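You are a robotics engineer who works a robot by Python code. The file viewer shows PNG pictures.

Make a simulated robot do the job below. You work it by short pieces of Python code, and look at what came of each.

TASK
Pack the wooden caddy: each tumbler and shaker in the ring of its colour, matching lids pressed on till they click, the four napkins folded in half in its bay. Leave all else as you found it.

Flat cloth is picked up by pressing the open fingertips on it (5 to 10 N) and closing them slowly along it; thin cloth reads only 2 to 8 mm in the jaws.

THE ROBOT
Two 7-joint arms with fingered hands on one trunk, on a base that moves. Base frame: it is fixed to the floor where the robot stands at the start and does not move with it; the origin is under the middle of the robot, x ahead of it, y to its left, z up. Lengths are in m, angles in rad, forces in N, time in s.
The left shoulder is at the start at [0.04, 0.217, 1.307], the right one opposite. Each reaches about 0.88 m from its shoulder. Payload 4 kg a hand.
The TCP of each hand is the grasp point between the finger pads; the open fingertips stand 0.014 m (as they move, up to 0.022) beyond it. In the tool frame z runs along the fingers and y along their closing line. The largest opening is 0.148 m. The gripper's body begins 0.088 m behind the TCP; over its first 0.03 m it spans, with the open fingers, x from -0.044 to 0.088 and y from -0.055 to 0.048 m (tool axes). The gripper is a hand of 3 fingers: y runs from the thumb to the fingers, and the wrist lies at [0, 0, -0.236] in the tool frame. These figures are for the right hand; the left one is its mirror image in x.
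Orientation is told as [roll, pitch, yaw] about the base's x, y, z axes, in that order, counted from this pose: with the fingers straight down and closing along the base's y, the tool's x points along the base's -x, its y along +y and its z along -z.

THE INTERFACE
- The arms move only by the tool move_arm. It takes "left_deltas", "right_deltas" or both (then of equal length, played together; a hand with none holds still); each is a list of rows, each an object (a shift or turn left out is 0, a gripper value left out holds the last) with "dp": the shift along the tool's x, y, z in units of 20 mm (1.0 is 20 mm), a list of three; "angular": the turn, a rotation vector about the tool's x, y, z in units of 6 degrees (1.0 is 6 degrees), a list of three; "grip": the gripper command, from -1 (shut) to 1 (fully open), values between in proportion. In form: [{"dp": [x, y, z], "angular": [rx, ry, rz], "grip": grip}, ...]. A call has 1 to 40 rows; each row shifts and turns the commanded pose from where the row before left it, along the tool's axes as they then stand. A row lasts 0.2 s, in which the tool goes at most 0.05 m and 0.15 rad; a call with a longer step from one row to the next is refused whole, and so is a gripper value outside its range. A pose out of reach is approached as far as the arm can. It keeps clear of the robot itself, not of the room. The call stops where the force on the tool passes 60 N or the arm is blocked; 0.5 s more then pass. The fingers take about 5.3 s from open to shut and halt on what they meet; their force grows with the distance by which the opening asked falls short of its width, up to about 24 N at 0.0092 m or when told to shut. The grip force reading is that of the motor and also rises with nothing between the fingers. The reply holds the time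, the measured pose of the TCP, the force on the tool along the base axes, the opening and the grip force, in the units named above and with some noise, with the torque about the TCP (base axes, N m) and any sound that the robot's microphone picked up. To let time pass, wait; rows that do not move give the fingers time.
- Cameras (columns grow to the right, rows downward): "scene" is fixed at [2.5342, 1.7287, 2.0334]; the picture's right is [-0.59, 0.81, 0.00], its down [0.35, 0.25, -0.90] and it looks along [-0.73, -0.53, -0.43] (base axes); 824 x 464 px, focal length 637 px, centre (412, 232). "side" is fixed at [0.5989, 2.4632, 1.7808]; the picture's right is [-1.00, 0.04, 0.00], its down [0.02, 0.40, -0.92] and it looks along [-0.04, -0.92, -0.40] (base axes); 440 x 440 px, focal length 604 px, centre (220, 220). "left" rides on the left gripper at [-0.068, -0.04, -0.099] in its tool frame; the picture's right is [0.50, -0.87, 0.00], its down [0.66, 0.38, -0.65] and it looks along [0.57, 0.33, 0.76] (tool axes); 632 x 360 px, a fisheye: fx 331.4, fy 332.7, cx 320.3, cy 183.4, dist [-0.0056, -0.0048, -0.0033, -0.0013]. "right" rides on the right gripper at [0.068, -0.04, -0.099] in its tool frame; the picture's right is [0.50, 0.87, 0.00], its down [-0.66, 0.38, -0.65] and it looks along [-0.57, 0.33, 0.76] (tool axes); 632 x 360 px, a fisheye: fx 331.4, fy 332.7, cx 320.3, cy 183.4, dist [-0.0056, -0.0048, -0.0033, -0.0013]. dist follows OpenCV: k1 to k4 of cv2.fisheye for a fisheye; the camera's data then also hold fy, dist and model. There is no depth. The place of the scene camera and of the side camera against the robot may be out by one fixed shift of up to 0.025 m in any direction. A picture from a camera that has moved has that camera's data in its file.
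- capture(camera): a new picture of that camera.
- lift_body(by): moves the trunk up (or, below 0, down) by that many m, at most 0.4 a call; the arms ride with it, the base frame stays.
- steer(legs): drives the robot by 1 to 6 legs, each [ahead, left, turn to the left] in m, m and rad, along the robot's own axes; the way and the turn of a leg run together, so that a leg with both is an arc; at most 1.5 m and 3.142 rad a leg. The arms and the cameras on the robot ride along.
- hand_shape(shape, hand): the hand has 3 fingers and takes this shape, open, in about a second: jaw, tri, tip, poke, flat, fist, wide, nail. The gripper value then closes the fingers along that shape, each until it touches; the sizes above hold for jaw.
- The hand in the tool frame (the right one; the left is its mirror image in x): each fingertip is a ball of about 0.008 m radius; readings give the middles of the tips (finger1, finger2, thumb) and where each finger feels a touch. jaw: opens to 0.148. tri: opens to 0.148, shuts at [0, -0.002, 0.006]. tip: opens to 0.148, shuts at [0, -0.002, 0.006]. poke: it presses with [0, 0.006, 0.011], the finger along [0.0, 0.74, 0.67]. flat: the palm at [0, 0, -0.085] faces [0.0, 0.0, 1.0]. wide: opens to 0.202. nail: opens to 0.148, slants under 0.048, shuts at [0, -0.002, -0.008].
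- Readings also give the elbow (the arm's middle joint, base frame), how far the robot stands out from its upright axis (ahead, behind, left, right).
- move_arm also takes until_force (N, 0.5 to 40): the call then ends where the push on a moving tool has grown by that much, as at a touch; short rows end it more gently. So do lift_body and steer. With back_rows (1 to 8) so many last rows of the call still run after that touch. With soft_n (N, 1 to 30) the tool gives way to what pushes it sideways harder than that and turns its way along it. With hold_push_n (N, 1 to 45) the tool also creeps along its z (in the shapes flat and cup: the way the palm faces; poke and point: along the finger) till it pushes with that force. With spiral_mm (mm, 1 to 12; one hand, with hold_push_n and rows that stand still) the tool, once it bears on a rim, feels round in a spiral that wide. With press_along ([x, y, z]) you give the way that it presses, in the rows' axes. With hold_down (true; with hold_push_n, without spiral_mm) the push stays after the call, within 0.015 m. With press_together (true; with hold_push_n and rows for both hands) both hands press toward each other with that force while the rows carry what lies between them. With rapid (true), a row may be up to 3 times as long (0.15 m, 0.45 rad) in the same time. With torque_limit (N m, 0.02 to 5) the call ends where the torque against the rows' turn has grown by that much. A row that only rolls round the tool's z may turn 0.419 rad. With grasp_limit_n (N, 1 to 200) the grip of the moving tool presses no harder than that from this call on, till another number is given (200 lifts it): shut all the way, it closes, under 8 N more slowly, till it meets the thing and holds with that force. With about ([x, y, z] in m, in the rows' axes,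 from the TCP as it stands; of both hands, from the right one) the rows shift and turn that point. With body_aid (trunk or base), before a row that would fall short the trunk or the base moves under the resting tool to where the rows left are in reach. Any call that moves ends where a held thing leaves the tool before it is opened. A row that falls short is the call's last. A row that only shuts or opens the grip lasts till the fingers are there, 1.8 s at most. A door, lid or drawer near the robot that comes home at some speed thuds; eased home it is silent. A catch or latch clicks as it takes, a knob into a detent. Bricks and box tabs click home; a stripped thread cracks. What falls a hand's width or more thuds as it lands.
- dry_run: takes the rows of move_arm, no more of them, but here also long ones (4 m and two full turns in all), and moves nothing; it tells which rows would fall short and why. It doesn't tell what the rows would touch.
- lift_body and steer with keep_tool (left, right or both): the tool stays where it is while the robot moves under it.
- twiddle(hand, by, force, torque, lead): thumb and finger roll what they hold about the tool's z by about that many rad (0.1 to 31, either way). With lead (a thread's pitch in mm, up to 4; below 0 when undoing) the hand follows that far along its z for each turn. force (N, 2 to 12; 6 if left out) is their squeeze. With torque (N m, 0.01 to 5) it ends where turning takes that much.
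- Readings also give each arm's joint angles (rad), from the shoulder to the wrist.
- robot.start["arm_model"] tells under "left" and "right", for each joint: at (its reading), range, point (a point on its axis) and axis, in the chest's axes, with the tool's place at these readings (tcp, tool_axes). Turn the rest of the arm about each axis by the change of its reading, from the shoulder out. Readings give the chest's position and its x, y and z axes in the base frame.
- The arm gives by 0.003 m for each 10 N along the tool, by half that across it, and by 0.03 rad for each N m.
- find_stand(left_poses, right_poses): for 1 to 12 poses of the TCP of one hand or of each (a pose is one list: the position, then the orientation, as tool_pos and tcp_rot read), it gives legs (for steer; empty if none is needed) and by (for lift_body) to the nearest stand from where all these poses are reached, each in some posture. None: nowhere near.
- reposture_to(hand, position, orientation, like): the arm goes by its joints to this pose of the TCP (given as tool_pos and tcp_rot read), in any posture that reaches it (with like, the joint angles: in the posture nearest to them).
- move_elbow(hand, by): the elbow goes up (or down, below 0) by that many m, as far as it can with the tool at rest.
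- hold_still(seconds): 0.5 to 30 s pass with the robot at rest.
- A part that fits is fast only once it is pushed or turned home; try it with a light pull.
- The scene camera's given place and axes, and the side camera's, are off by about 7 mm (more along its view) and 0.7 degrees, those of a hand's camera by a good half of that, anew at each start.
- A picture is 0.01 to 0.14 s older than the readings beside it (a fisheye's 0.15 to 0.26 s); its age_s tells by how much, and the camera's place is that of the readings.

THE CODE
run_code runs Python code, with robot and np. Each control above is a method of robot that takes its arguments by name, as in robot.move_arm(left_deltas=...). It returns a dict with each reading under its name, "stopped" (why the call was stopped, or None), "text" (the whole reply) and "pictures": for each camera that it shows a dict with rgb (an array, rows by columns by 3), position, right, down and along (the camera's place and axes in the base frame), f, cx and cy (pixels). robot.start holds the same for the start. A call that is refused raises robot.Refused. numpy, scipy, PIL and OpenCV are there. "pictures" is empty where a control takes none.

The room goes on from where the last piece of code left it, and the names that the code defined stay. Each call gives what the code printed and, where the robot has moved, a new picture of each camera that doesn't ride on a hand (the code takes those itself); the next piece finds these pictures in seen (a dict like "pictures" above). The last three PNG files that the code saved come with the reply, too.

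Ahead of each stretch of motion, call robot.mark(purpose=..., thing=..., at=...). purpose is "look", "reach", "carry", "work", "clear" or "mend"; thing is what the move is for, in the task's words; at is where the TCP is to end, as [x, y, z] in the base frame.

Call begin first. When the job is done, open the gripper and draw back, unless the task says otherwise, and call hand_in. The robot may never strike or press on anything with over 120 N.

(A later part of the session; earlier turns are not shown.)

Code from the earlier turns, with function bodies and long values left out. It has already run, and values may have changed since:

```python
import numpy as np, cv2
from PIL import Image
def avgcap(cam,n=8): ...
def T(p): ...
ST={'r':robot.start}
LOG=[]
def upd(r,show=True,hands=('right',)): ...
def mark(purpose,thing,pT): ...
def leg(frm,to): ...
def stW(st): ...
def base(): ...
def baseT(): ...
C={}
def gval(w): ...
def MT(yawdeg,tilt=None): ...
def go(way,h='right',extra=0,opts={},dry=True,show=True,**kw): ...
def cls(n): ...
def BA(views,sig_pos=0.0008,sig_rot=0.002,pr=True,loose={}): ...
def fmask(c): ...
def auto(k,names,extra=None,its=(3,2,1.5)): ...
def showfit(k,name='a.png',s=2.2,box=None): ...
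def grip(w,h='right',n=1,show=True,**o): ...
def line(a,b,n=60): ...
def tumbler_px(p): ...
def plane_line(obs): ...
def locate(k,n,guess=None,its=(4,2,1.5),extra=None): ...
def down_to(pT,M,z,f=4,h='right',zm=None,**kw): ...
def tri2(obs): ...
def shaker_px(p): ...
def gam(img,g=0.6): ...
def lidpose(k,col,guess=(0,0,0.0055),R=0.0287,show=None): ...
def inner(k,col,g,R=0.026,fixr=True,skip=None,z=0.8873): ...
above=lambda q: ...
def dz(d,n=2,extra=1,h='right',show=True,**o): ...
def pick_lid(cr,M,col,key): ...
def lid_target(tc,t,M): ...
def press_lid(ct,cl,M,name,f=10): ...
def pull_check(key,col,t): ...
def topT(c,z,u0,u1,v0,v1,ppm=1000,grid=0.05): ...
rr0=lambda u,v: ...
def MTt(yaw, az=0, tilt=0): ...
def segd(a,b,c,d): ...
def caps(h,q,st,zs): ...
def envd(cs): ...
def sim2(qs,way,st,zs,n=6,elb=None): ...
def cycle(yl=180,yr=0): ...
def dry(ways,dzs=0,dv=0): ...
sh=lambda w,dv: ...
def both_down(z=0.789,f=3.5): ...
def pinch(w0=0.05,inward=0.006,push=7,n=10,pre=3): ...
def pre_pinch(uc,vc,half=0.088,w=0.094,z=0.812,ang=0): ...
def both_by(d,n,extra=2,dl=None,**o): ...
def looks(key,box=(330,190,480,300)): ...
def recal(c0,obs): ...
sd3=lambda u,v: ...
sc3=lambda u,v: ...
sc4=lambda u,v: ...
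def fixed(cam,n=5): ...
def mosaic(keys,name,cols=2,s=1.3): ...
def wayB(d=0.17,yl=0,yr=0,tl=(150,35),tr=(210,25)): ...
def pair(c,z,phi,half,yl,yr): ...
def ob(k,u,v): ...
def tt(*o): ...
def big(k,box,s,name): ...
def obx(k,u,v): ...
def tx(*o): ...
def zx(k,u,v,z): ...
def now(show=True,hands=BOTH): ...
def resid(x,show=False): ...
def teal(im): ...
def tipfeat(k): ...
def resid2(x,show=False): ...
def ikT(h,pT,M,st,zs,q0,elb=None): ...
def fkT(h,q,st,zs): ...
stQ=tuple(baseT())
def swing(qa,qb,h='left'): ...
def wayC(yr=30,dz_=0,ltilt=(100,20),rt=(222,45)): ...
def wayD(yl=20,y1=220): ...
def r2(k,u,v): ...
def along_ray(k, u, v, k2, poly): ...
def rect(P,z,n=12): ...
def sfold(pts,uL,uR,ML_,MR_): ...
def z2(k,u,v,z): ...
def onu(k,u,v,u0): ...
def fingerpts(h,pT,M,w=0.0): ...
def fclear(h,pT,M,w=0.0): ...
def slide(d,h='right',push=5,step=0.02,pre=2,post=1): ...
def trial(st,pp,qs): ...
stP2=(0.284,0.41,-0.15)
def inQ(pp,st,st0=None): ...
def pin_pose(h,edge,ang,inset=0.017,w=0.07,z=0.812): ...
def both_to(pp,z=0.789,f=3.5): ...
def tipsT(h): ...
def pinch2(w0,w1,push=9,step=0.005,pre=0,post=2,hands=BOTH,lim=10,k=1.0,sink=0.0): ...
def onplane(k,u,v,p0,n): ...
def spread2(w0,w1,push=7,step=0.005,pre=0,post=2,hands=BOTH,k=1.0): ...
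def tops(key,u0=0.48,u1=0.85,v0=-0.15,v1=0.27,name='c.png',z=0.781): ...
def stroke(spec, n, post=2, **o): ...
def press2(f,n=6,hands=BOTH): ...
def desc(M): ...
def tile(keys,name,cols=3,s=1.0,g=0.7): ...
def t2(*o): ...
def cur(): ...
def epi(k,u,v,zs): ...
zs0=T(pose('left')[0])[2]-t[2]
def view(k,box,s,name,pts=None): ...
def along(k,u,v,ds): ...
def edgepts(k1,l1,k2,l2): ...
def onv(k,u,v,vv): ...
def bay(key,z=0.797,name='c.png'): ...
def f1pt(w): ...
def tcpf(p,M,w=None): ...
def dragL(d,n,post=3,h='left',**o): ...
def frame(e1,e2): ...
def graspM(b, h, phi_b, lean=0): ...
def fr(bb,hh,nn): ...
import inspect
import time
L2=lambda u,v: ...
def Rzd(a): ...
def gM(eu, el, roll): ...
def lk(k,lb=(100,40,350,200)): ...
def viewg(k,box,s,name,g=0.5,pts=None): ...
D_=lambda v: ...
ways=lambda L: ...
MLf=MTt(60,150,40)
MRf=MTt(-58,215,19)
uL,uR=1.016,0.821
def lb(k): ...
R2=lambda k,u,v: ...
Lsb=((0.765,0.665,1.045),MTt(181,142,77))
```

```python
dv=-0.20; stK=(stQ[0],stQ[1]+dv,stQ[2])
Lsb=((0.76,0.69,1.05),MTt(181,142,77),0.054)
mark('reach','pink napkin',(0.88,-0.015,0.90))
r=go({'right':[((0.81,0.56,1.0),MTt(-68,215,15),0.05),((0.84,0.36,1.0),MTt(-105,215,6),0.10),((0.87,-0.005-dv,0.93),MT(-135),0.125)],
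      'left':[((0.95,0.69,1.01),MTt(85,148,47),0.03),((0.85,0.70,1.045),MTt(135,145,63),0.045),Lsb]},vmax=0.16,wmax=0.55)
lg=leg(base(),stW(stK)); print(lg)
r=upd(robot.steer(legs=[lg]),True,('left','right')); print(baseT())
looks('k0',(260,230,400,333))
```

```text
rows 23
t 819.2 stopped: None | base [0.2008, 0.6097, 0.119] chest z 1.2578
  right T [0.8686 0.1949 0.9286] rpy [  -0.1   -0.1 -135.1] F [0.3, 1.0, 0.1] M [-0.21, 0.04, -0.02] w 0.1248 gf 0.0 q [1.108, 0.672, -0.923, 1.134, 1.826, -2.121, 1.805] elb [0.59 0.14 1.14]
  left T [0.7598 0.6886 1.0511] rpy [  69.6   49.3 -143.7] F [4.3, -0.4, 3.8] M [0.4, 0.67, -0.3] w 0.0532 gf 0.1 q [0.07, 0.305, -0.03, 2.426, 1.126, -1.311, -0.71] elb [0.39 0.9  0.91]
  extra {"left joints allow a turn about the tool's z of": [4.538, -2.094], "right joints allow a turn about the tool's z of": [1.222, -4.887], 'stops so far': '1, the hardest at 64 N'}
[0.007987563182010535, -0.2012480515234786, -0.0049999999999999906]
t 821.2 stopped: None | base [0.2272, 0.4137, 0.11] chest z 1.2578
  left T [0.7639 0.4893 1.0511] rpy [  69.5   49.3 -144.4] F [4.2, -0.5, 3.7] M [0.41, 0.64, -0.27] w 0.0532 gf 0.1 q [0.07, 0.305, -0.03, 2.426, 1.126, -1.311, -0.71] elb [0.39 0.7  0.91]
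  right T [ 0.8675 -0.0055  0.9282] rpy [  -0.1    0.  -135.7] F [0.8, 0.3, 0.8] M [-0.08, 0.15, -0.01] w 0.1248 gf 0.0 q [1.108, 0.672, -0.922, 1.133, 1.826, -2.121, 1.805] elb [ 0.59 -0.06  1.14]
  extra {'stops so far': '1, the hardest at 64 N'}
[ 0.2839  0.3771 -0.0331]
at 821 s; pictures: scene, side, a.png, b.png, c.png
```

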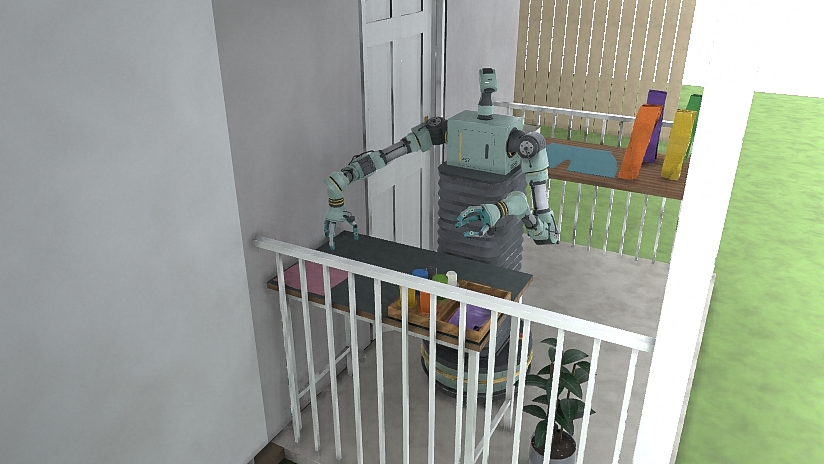

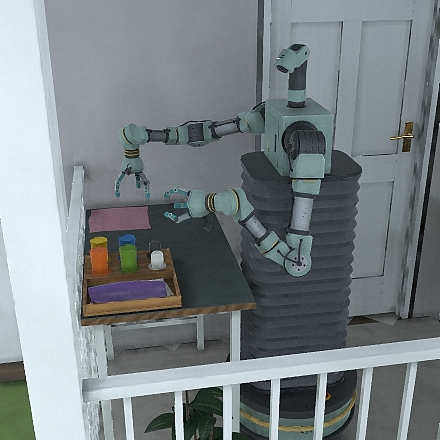

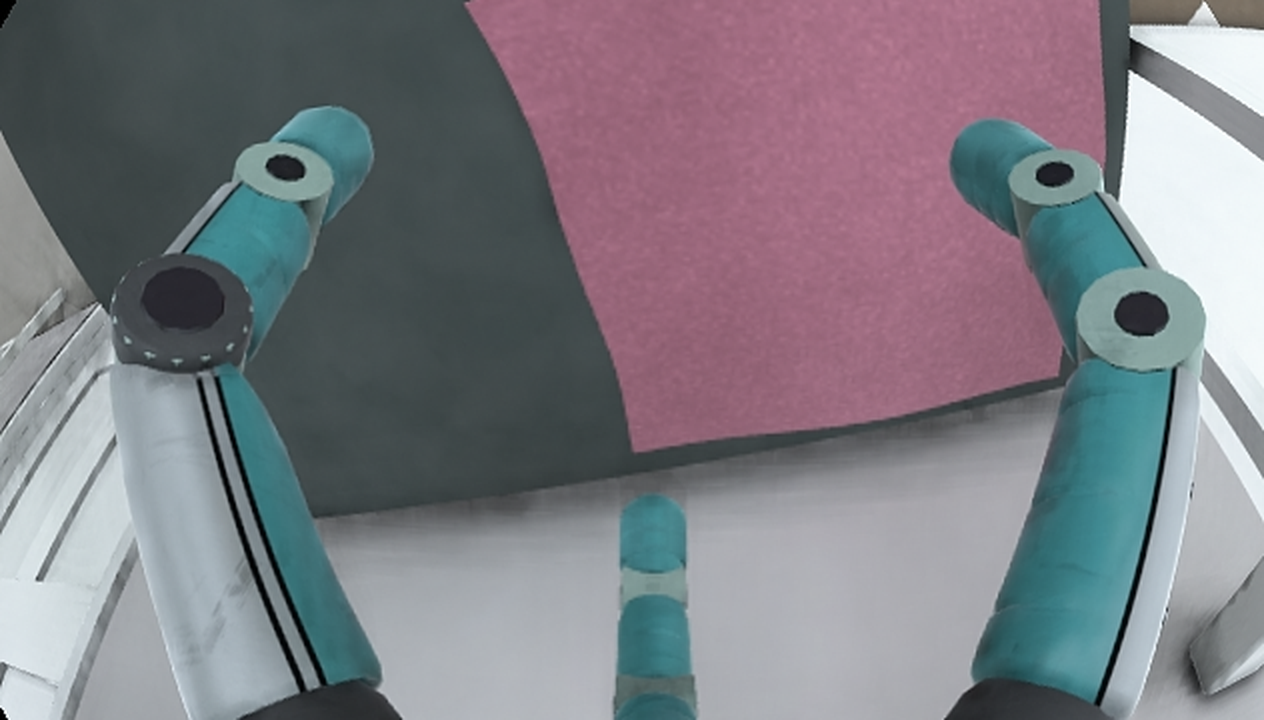

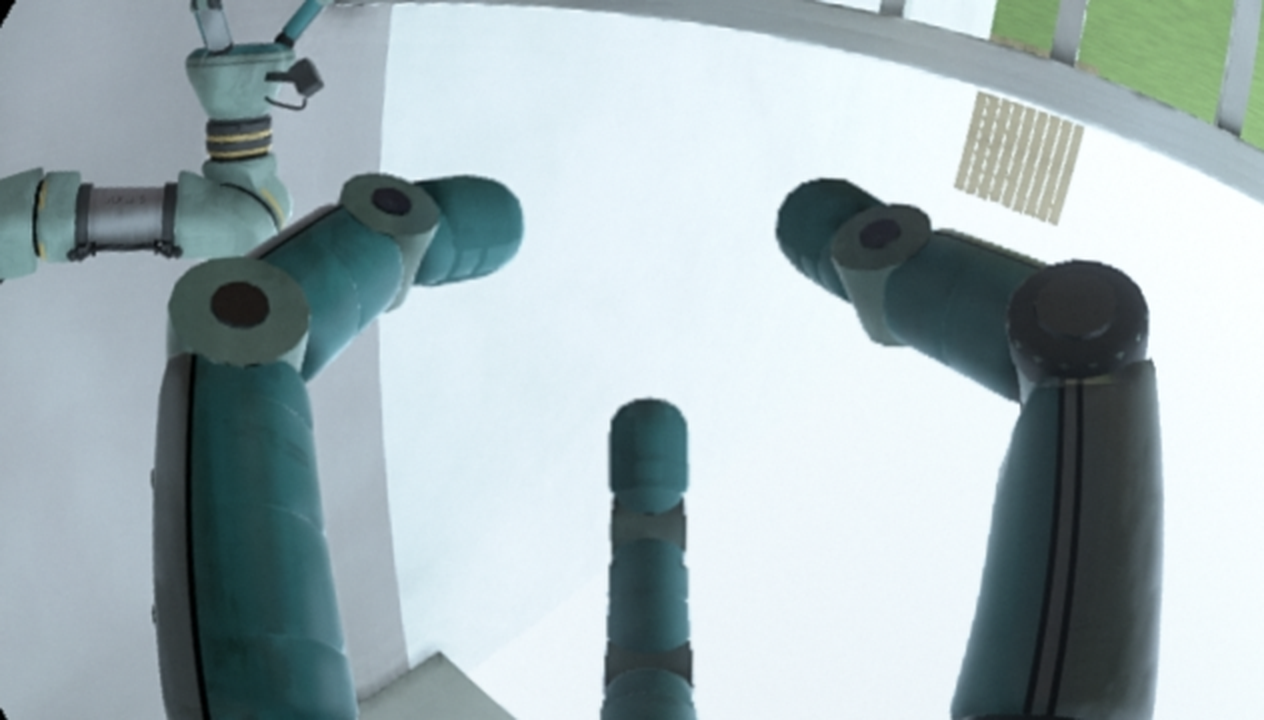

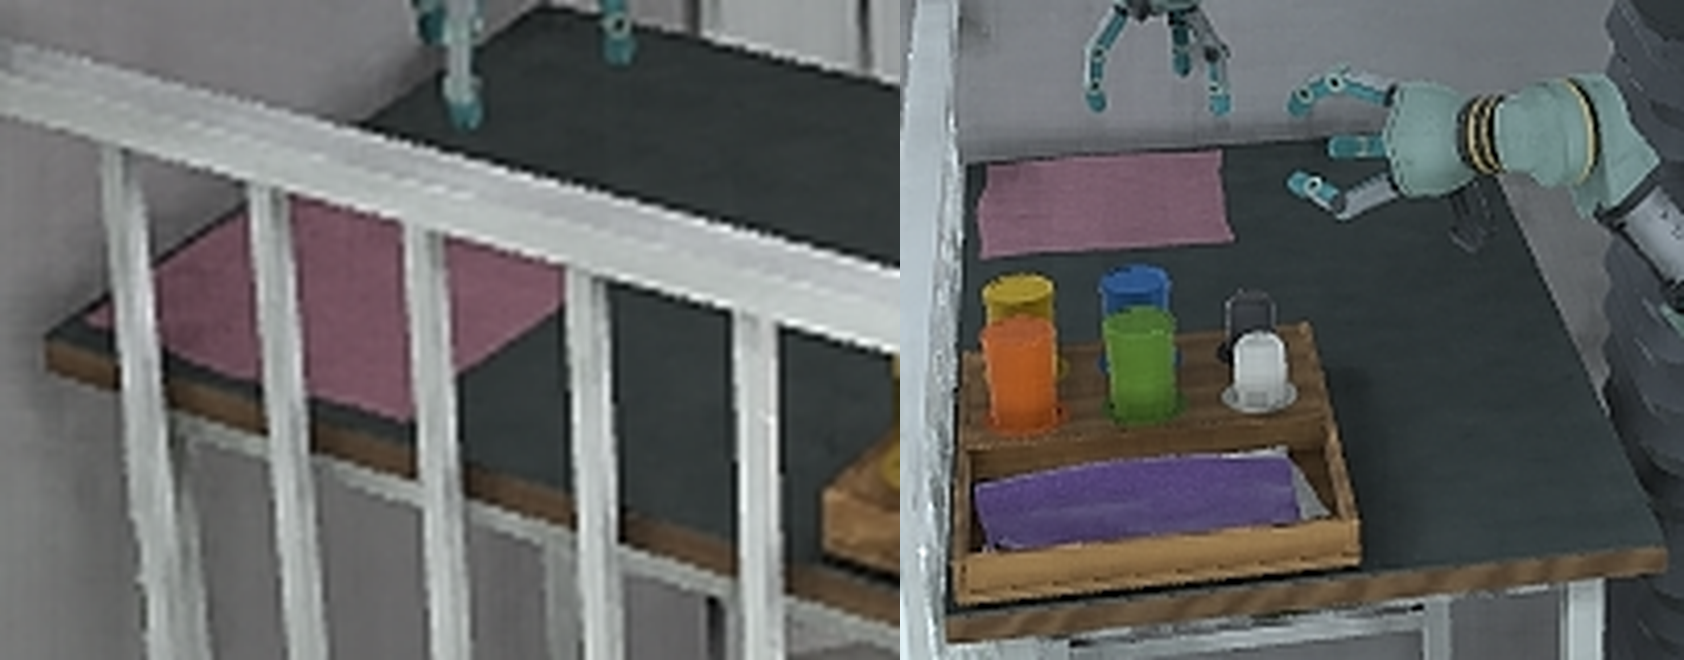

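```python
print('near edge',[z2('k0r',u,v,0.781) for u,v in [(465,5),(510,90),(545,170),(580,280),(615,370),(633,452)]])
C['k1d']=avgcap('side',20); view('k1d',(85,200,160,238),16,'c.png')
print([zx('k1d',u,v,0.781) for u,v in [(1040,450),(900,460),(700,480),(400,500),(80,525)]])
print([ (l['time'],l.get('right_width'),l.get('right_finger_force'),np.round(T(l['right_tool_pos']),3).tolist()) for l in LOG if 'right_tool_pos' in l and 560<l['time']<604][:14])
```

```text
near edge [[0.808, 0.052, 0.781], [0.813, 0.014, 0.781], [0.815, -0.023, 0.781], [0.812, -0.078, 0.781], [0.812, -0.132, 0.781], [0.804, -0.193, 0.781]]
[[0.816, 0.056, 0.781], [0.852, 0.056, 0.781], [0.903, 0.058, 0.781], [0.979, 0.056, 0.781], [1.059, 0.056, 0.781]]
[(561.7, 0.1248, 0.1, [0.876, 0.143, 0.815]), (563.5, 0.1248, 0.1, [0.876, 0.143, 0.795]), (565.3, 0.126, 0.1, [0.875, 0.142, 0.795]), (571.8, 0.0368, 0.9, [0.875, 0.14, 0.794]), (573.8, 0.0176, 10.0, [0.875, 0.142, 0.793]), (581.8, 0.012, 10.2, [0.721, 0.52, 1.164]), (588.6, 0.012, 9.9, [0.83, 0.531, 1.2]), (590.5, 0.012, 9.8, [0.83, 0.531, 1.2]), (595.8, 0.012, 10.1, [0.83, 0.531, 1.2])]
at 821 s; pictures: c.png
```

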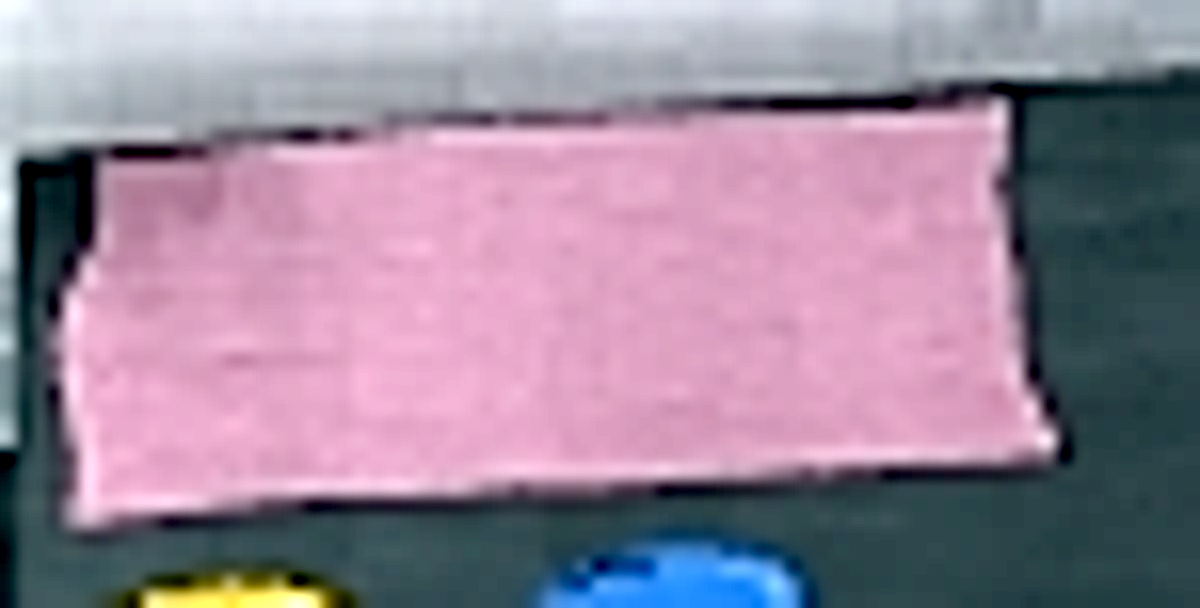

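```python
pT=(0.880,-0.016); M=MT(-135)
mark('reach','pink napkin',(0.88,-0.016,0.795))
r=go([((0.878,-0.014,0.86),M),((*pT,0.815),M)],vmax=0.12)
r=down_to(pT,M,0.787,f=3.5)
mark('work','pink napkin',(0.88,-0.016,0.794))
r=press2(9,6,('right',))
print(tipsT('right'))
r=stroke({'right':(0.125,0.04,0,0.002,0)},16,post=3,grasp_limit_n=10)
looks('k2',(260,230,400,333))
```

```text
rows 7
t 823.1 stopped: None | base [0.2271, 0.4138, 0.11] chest z 1.2578
  right T [ 0.88   -0.0154  0.8153] rpy [  -0.2   -0.1 -135.2] F [0.9, 0.3, 0.6] M [-0.07, 0.15, -0.02] w 0.1248 gf 0.1 q [1.009, 0.525, -0.888, 0.757, 1.525, -1.761, 1.401] elb [ 0.6  -0.01  1.1 ]
  extra {"right joints allow a turn about the tool's z of": [1.571, -4.363], 'stops so far': '1, the hardest at 64 N'}
rows 5
t 824.8 stopped: stopped in row 5 (right hand): the force on the tool changed by as much as was asked; the commanded pose now lies on the row's line, as far along as the tool got | base [0.2271, 0.4137, 0.11] chest z 1.2578
  right T [ 0.8799 -0.0159  0.7946] rpy [   0.2    0.1 -134.7] F [-0.3, 0.9, 1.9] M [-0.16, 0.07, -0.02] w 0.1248 gf 0.1 q [0.993, 0.497, -0.887, 0.691, 1.478, -1.682, 1.328] elb [ 0.61 -0.    1.09]
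  extra {"right joints allow a turn about the tool's z of": [1.571, -4.189], 'stops so far': '1, the hardest at 64 N', 'stopped in row 5 (right hand)': "the force on the tool changed by as much as was asked; the commanded pose now lies on the row's line, as far along as the tool got"}
t 826.3 stopped: None | base [0.2271, 0.4137, 0.11] chest z 1.2578
  right T [ 0.8802 -0.0159  0.7944] rpy [   0.2    0.2 -134.6] F [-1.9, 0.2, 7.6] M [-0.16, 0.16, 0.01] w 0.1248 gf 0.1 q [0.997, 0.492, -0.885, 0.675, 1.477, -1.677, 1.314] elb [0.61 0.   1.09]
  extra {'left_mean force': [3.86, -0.25, 3.96], 'right_mean force': [-1.62, 0.52, 7.14], "right joints allow a turn about the tool's z of": [1.571, -4.189], 'stops so far': '1, the hardest at 64 N'}
[[ 0.9475  0.0026  0.7891]
 [ 0.8622 -0.0841  0.7877]
 [ 0.8298  0.0339  0.788 ]]
t 833.7 stopped: None | base [0.2272, 0.4137, 0.11] chest z 1.2579
  right T [ 0.8807 -0.0141  0.7945] rpy [  -0.1    0.4 -134.6] F [-2.1, 1.9, 11.8] M [0.15, 0.36, 0.01] w 0.0356 gf 0.9 q [1.0, 0.487, -0.883, 0.665, 1.478, -1.676, 1.307] elb [0.61 0.   1.09]
  extra {'left_mean force': [3.85, -0.3, 3.91], 'right_mean force': [-2.81, 2.28, 10.47], "right joints allow a turn about the tool's z of": [1.745, -4.189], 'stops so far': '1, the hardest at 64 N'}
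at 834 s; pictures: scene, side, a.png, b.png, c.png
```

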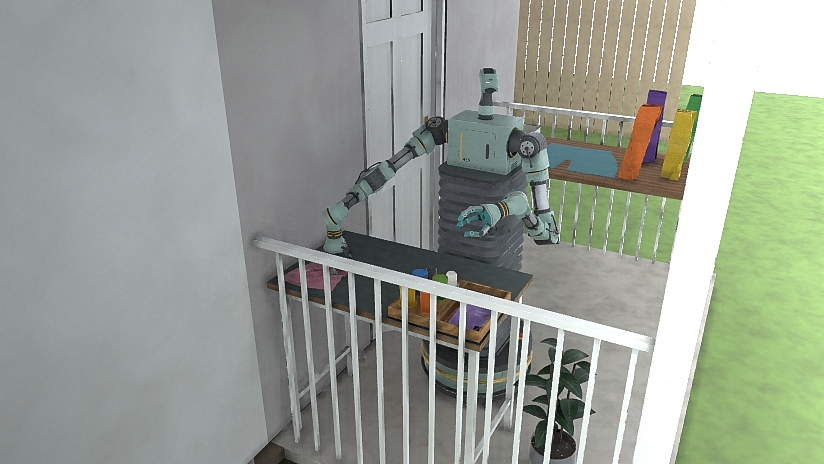

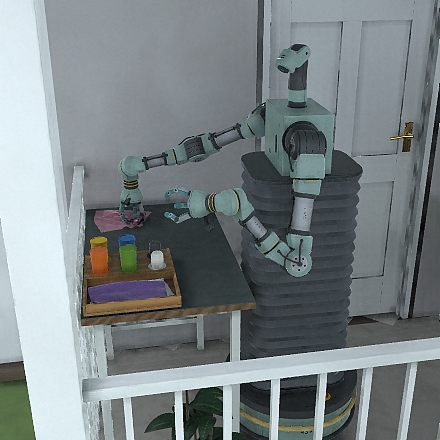

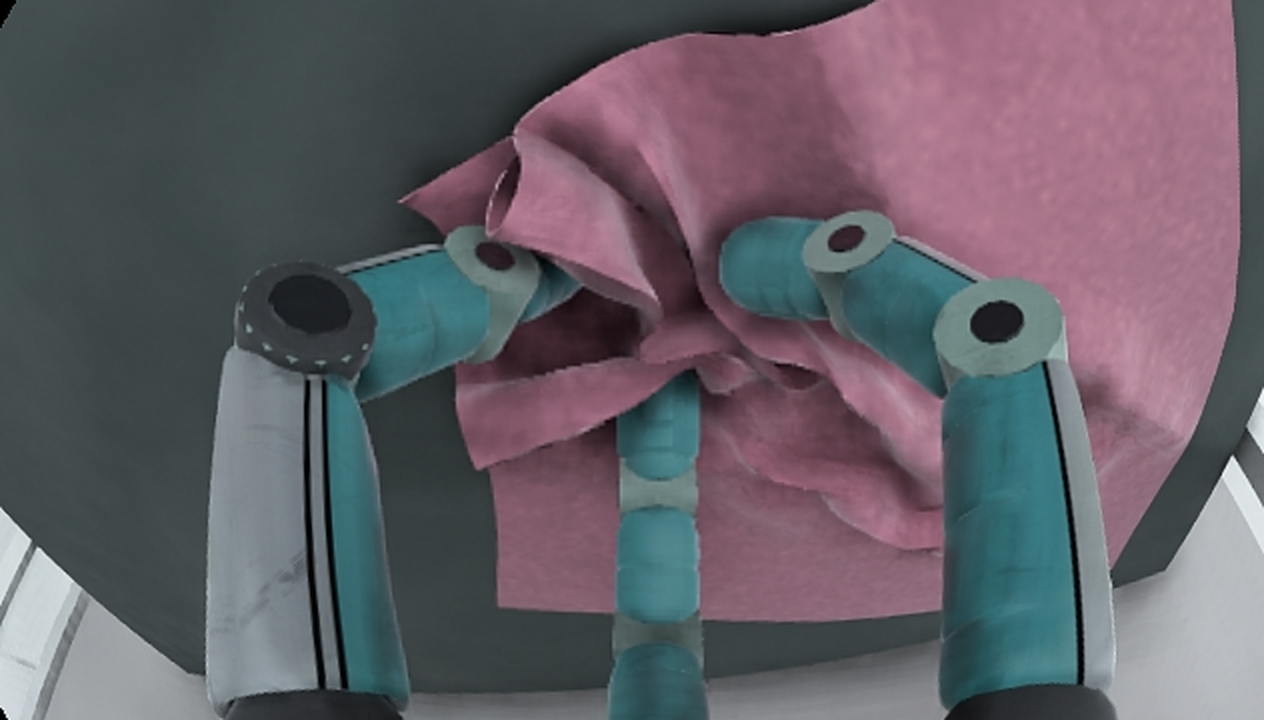

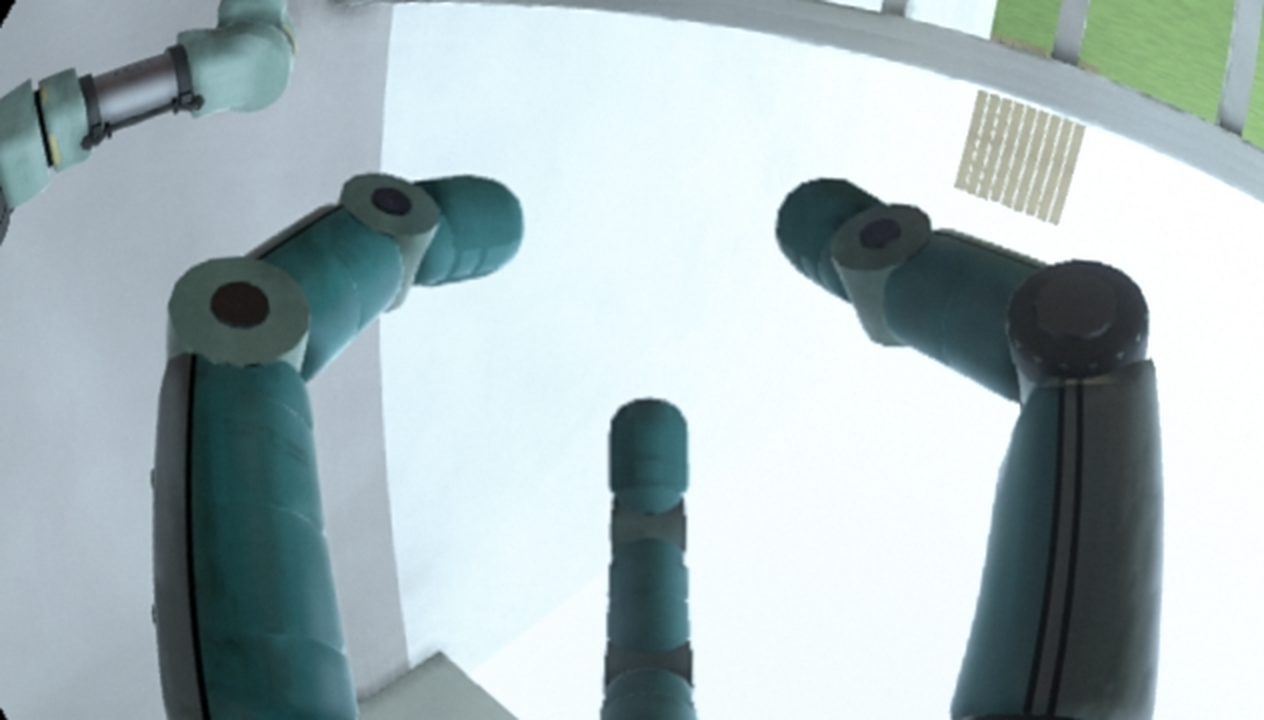

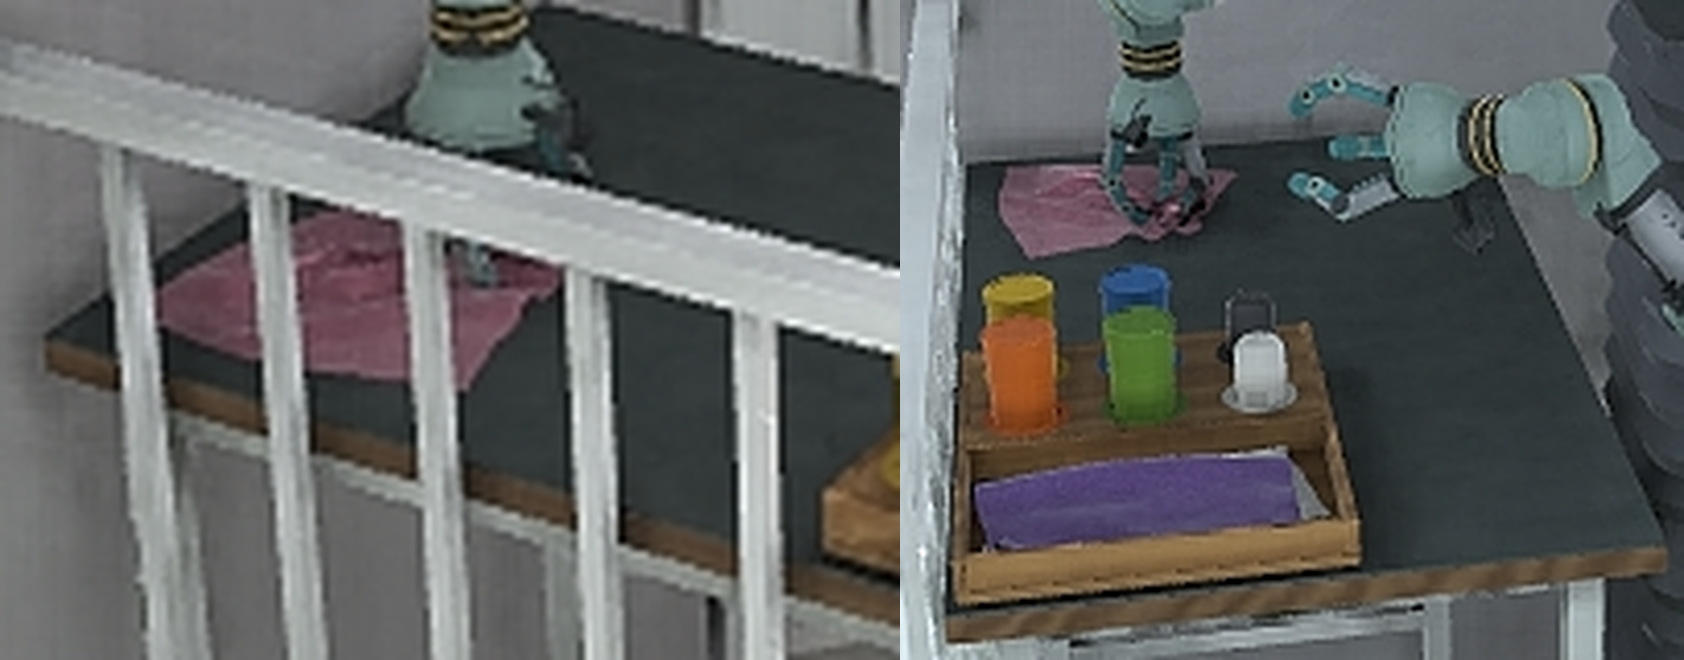

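```python
r=upd(robot.move_arm(right_deltas=[{'dp':[0,0,-0.04],'grip':-1}]*4+[{'grip':-1},{},{},{}],grasp_limit_n=10))
if 0.004<ST['r']['right_width']<0.03 and ST['r']['right_finger_force']>6:
    mark('carry','pink napkin',(0.87,0.0,1.05))
    r=go([((0.881,-0.016,0.83),MT(-135)),((0.885,-0.02,0.92),MT(-135)),((0.87,0.0,1.05),MTt(-125,200,4))],extra=1,vmax=0.1)
looks('k3',(260,170,420,287))
```

```text
t 836.2 stopped: None | base [0.2271, 0.4138, 0.11] chest z 1.2579
  right T [ 0.8804 -0.0152  0.7934] rpy [   0.3    0.2 -134.7] F [-1.4, 1.9, 4.5] M [-0.17, 0.05, 0.0] w 0.0176 gf 10.0 q [0.995, 0.492, -0.885, 0.681, 1.473, -1.676, 1.319] elb [0.61 0.   1.09]
  extra {'left_mean force': [3.74, -0.37, 3.87], 'right_mean force': [-1.29, 2.03, 3.38], "right joints allow a turn about the tool's z of": [1.571, -4.189], 'stops so far': '1, the hardest at 64 N'}
rows 16
t 839.7 stopped: None | base [0.2271, 0.4138, 0.11] chest z 1.2578
  right T [ 0.87   -0.0004  1.0488] rpy [   2.     3.2 -125.2] F [0.3, 1.4, -0.3] M [-0.25, 0.06, -0.01] w 0.0124 gf 10.1 q [1.307, 0.737, -0.948, 1.251, 2.103, -2.347, 1.85] elb [ 0.6  -0.07  1.2 ]
  extra {"right joints allow a turn about the tool's z of": [1.222, -5.061], 'stops so far': '1, the hardest at 64 N'}
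at 840 s; pictures: scene, side, a.png, b.png, c.png
```

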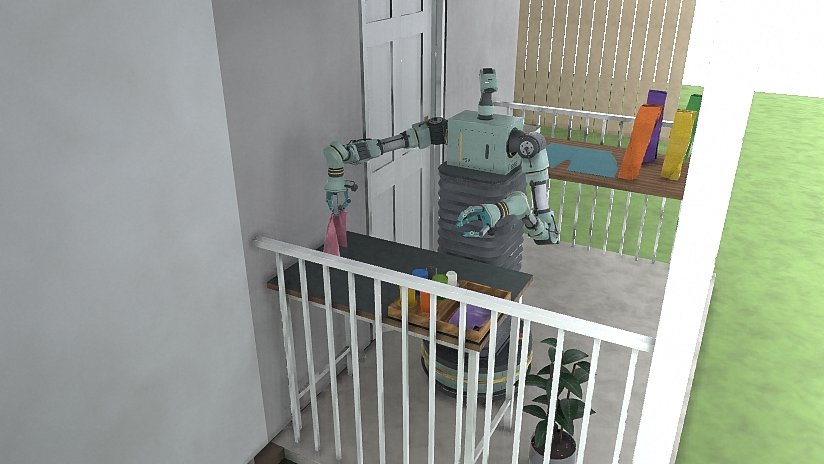

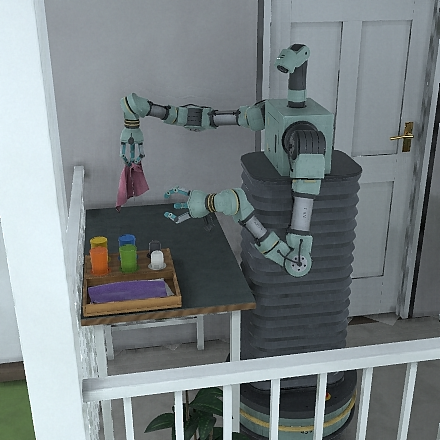

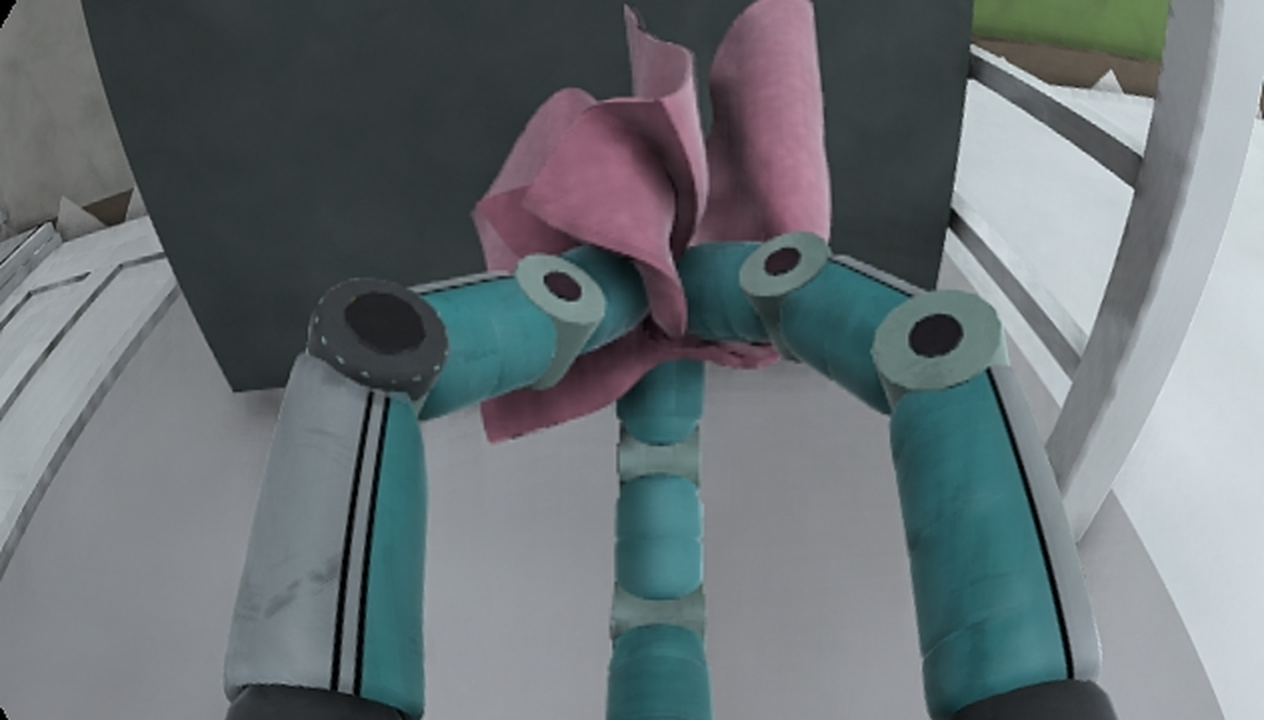

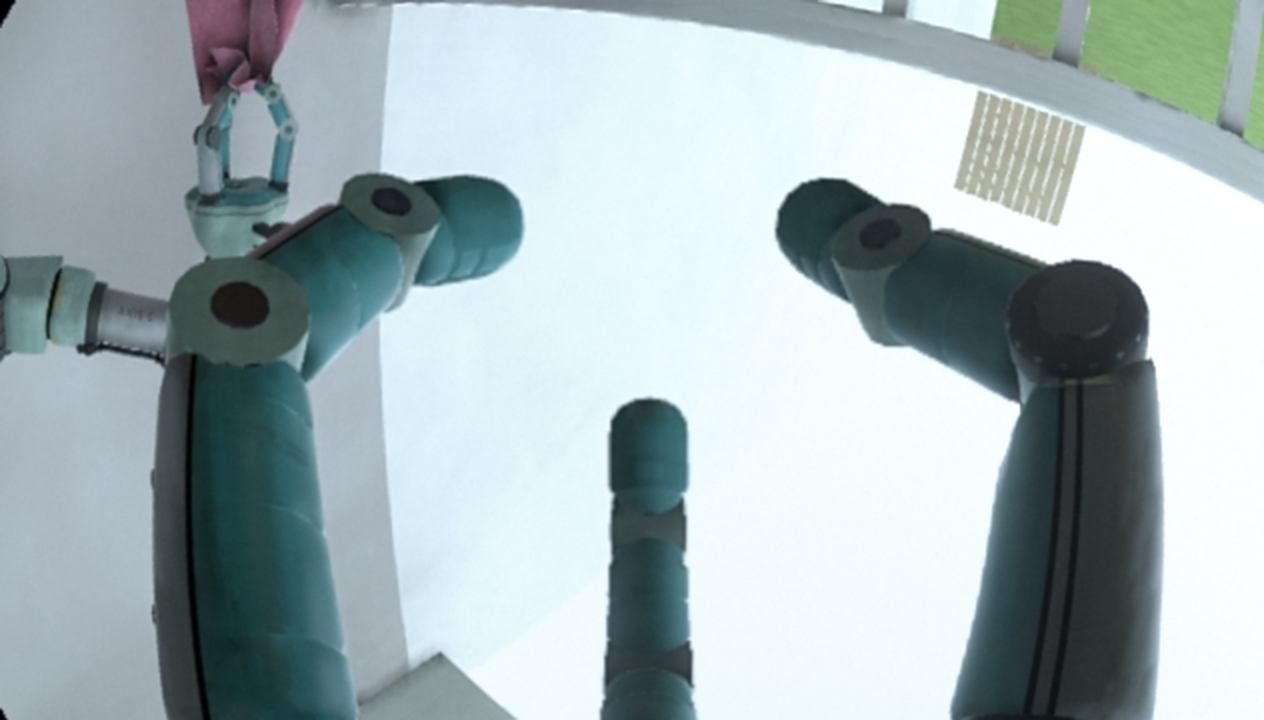

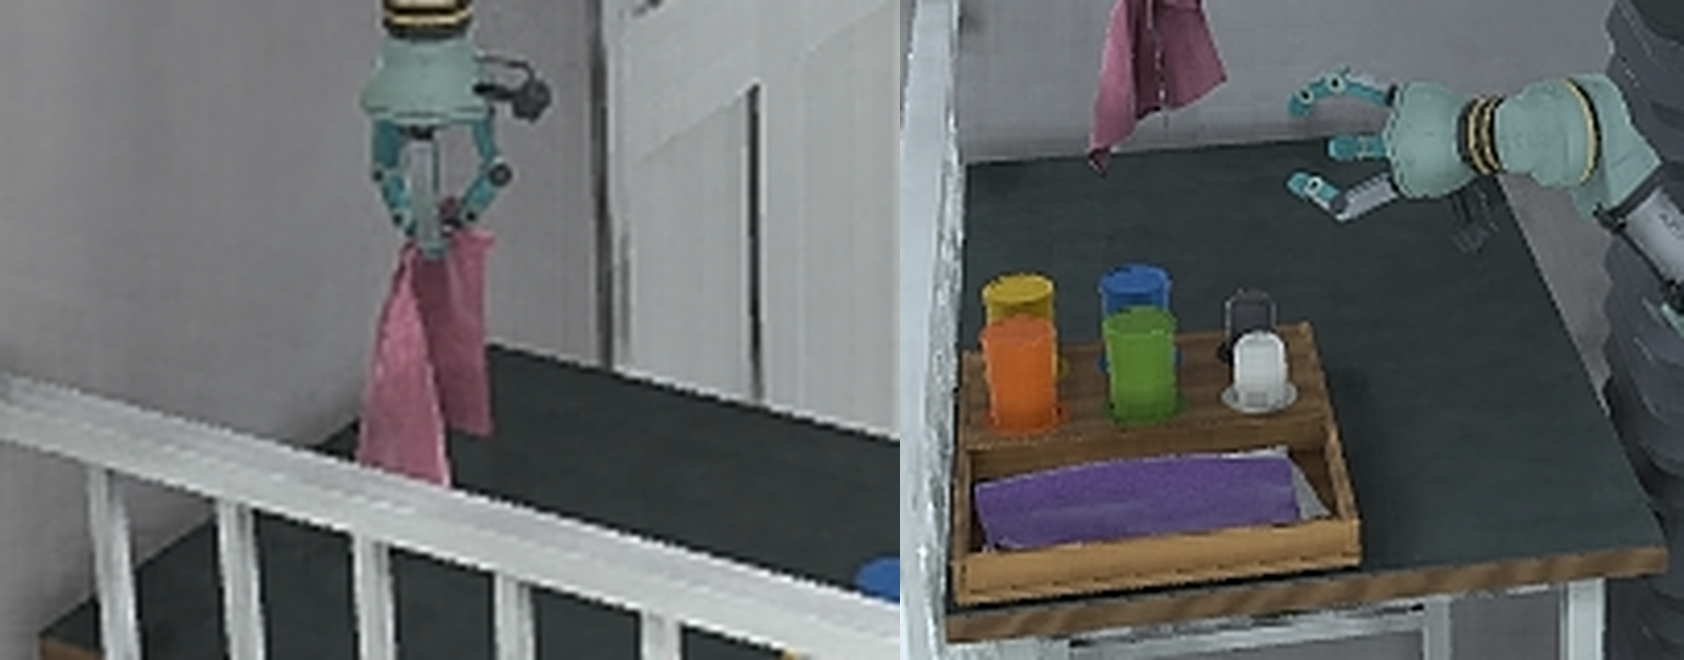

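```python
C['k4s']=avgcap('scene',20); C['k4d']=avgcap('side',20); C['k4r']=avgcap('right',5)
a=view('k4s',(305,195,370,280),11,None); b=view('k4d',(100,145,165,230),11,None)
Image.fromarray(np.hstack([a,b])).save('c.png'); view('k4r',(210,0,450,230),4,'a.png')
```

```text
at 840 s; pictures: c.png, a.png
```

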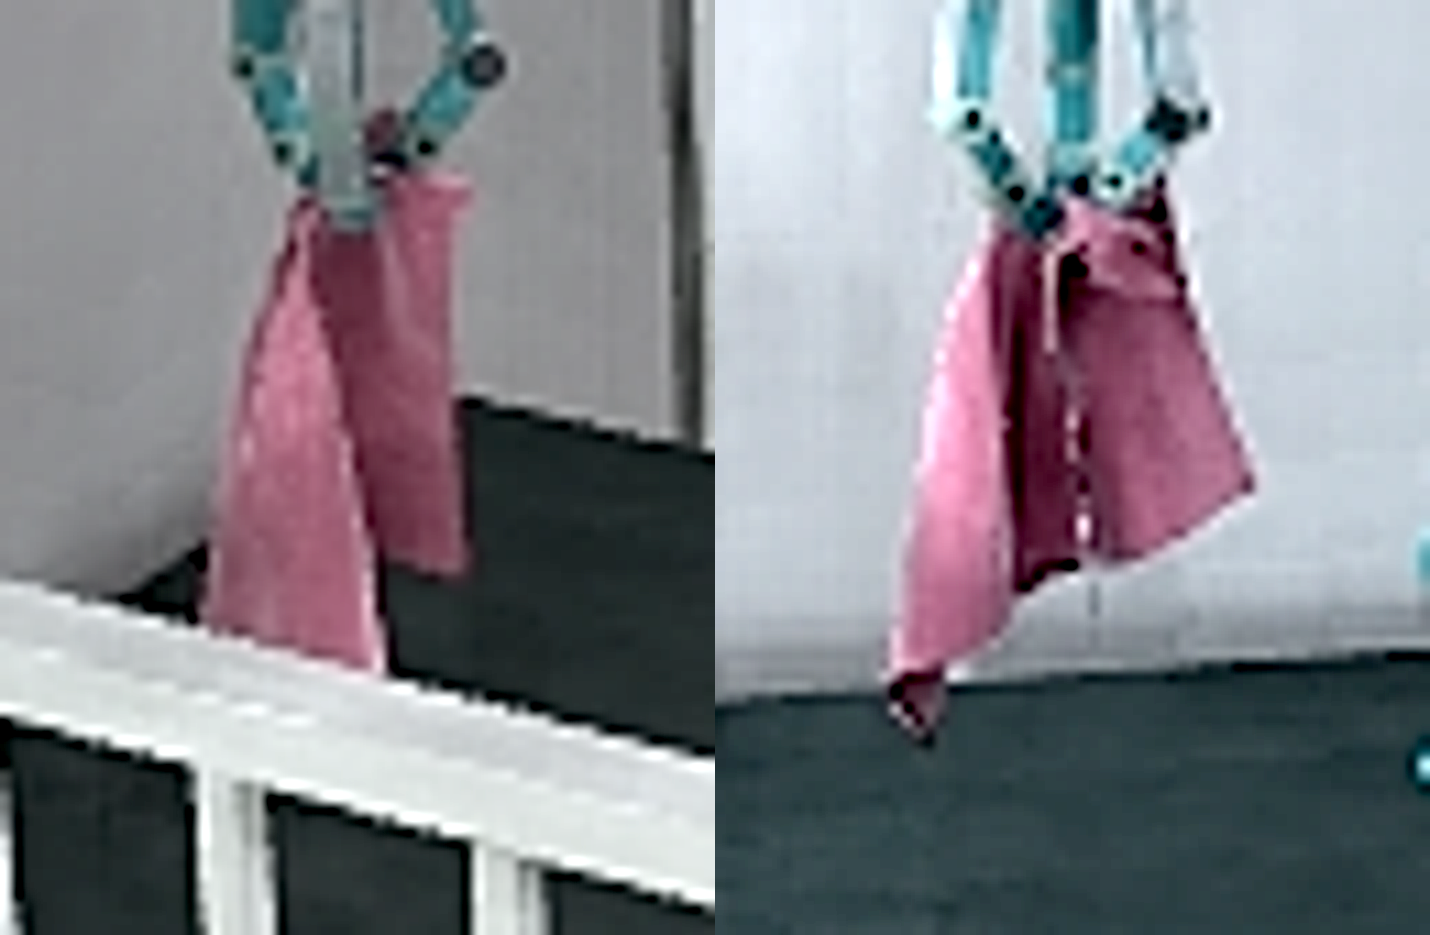

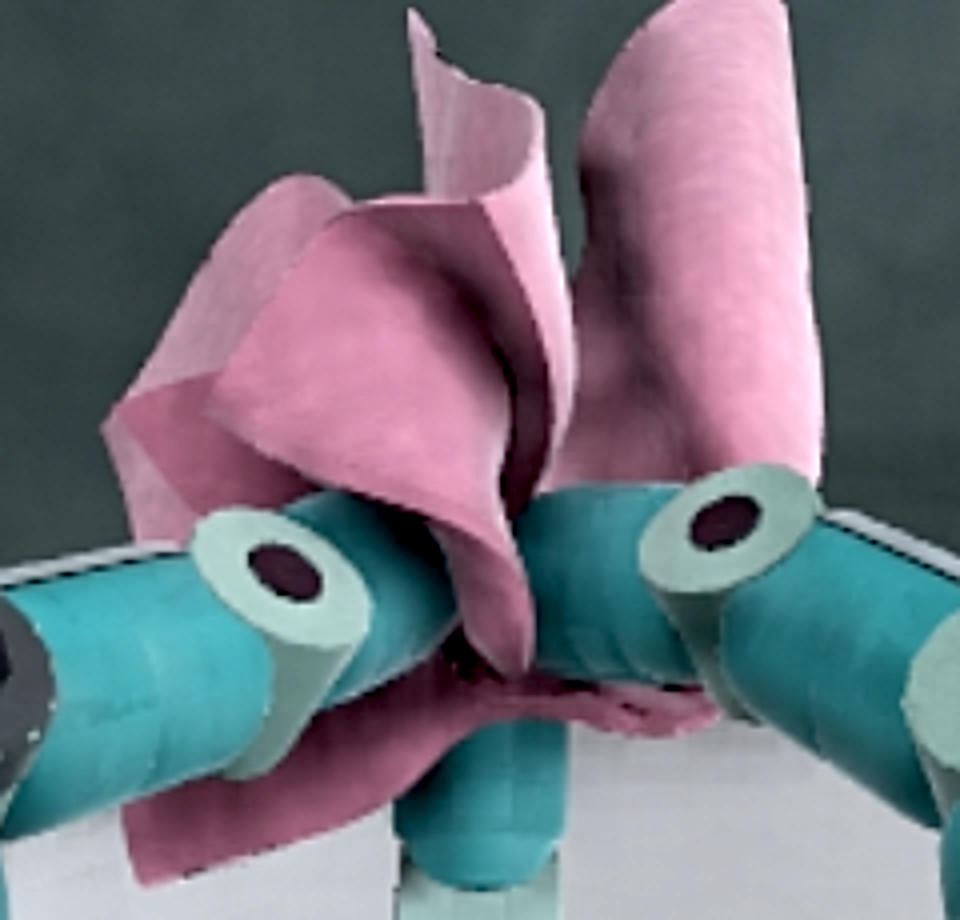

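```python
mark('carry','pink napkin',(0.83,0.531,1.2))
r=go([((0.85,0.14,1.16),MTt(-75,215,8)),((0.83,0.325,1.2),MTt(-15,-130,10))],vmax=0.15,wmax=0.55)
lg=leg(base(),stW((0.2856,0.575,-0.026))); print(lg)
r=upd(robot.steer(legs=[lg]),True,('left','right')); print(baseT())
time.sleep(2.0)
looks('k5',(400,150,600,297))
```

```text
rows 20
t 845.4 stopped: None | base [0.2271, 0.4138, 0.11] chest z 1.2581
  right T [0.8291 0.3252 1.1985] rpy [  9.2  -4.6 -15.3] F [0.2, -0.3, -0.4] M [0.04, 0.02, -0.01] w 0.012 gf 9.1 q [1.663, 0.278, -1.131, 1.452, 2.447, -2.386, 0.74] elb [0.67 0.08 1.3 ]
  extra {"right joints allow a turn about the tool's z of": [3.142, -4.014], 'stops so far': '1, the hardest at 64 N'}
[-0.004045289460747072, 0.19778888698794148, 0.007116998663535004]
t 847.8 stopped: None | base [0.2059, 0.6117, 0.125] chest z 1.2581
  left T [0.7636 0.6958 1.051 ] rpy [  69.7   49.2 -143.5] F [3.6, -0.7, 4.1] M [0.44, 0.67, -0.2] w 0.0532 gf 0.0 q [0.068, 0.305, -0.03, 2.426, 1.126, -1.309, -0.712] elb [0.39 0.9  0.91]
  right T [0.8305 0.531  1.1981] rpy [  8.8  -4.5 -14.6] F [-0.1, 0.0, 0.3] M [-0.01, 0.0, -0.01] w 0.012 gf 10.1 q [1.667, 0.274, -1.138, 1.447, 2.454, -2.389, 0.742] elb [0.68 0.28 1.3 ]
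  extra {'stops so far': '1, the hardest at 64 N'}
[ 0.291   0.5761 -0.0181]
at 851 s; pictures: scene, side, a.png, b.png, c.png
```

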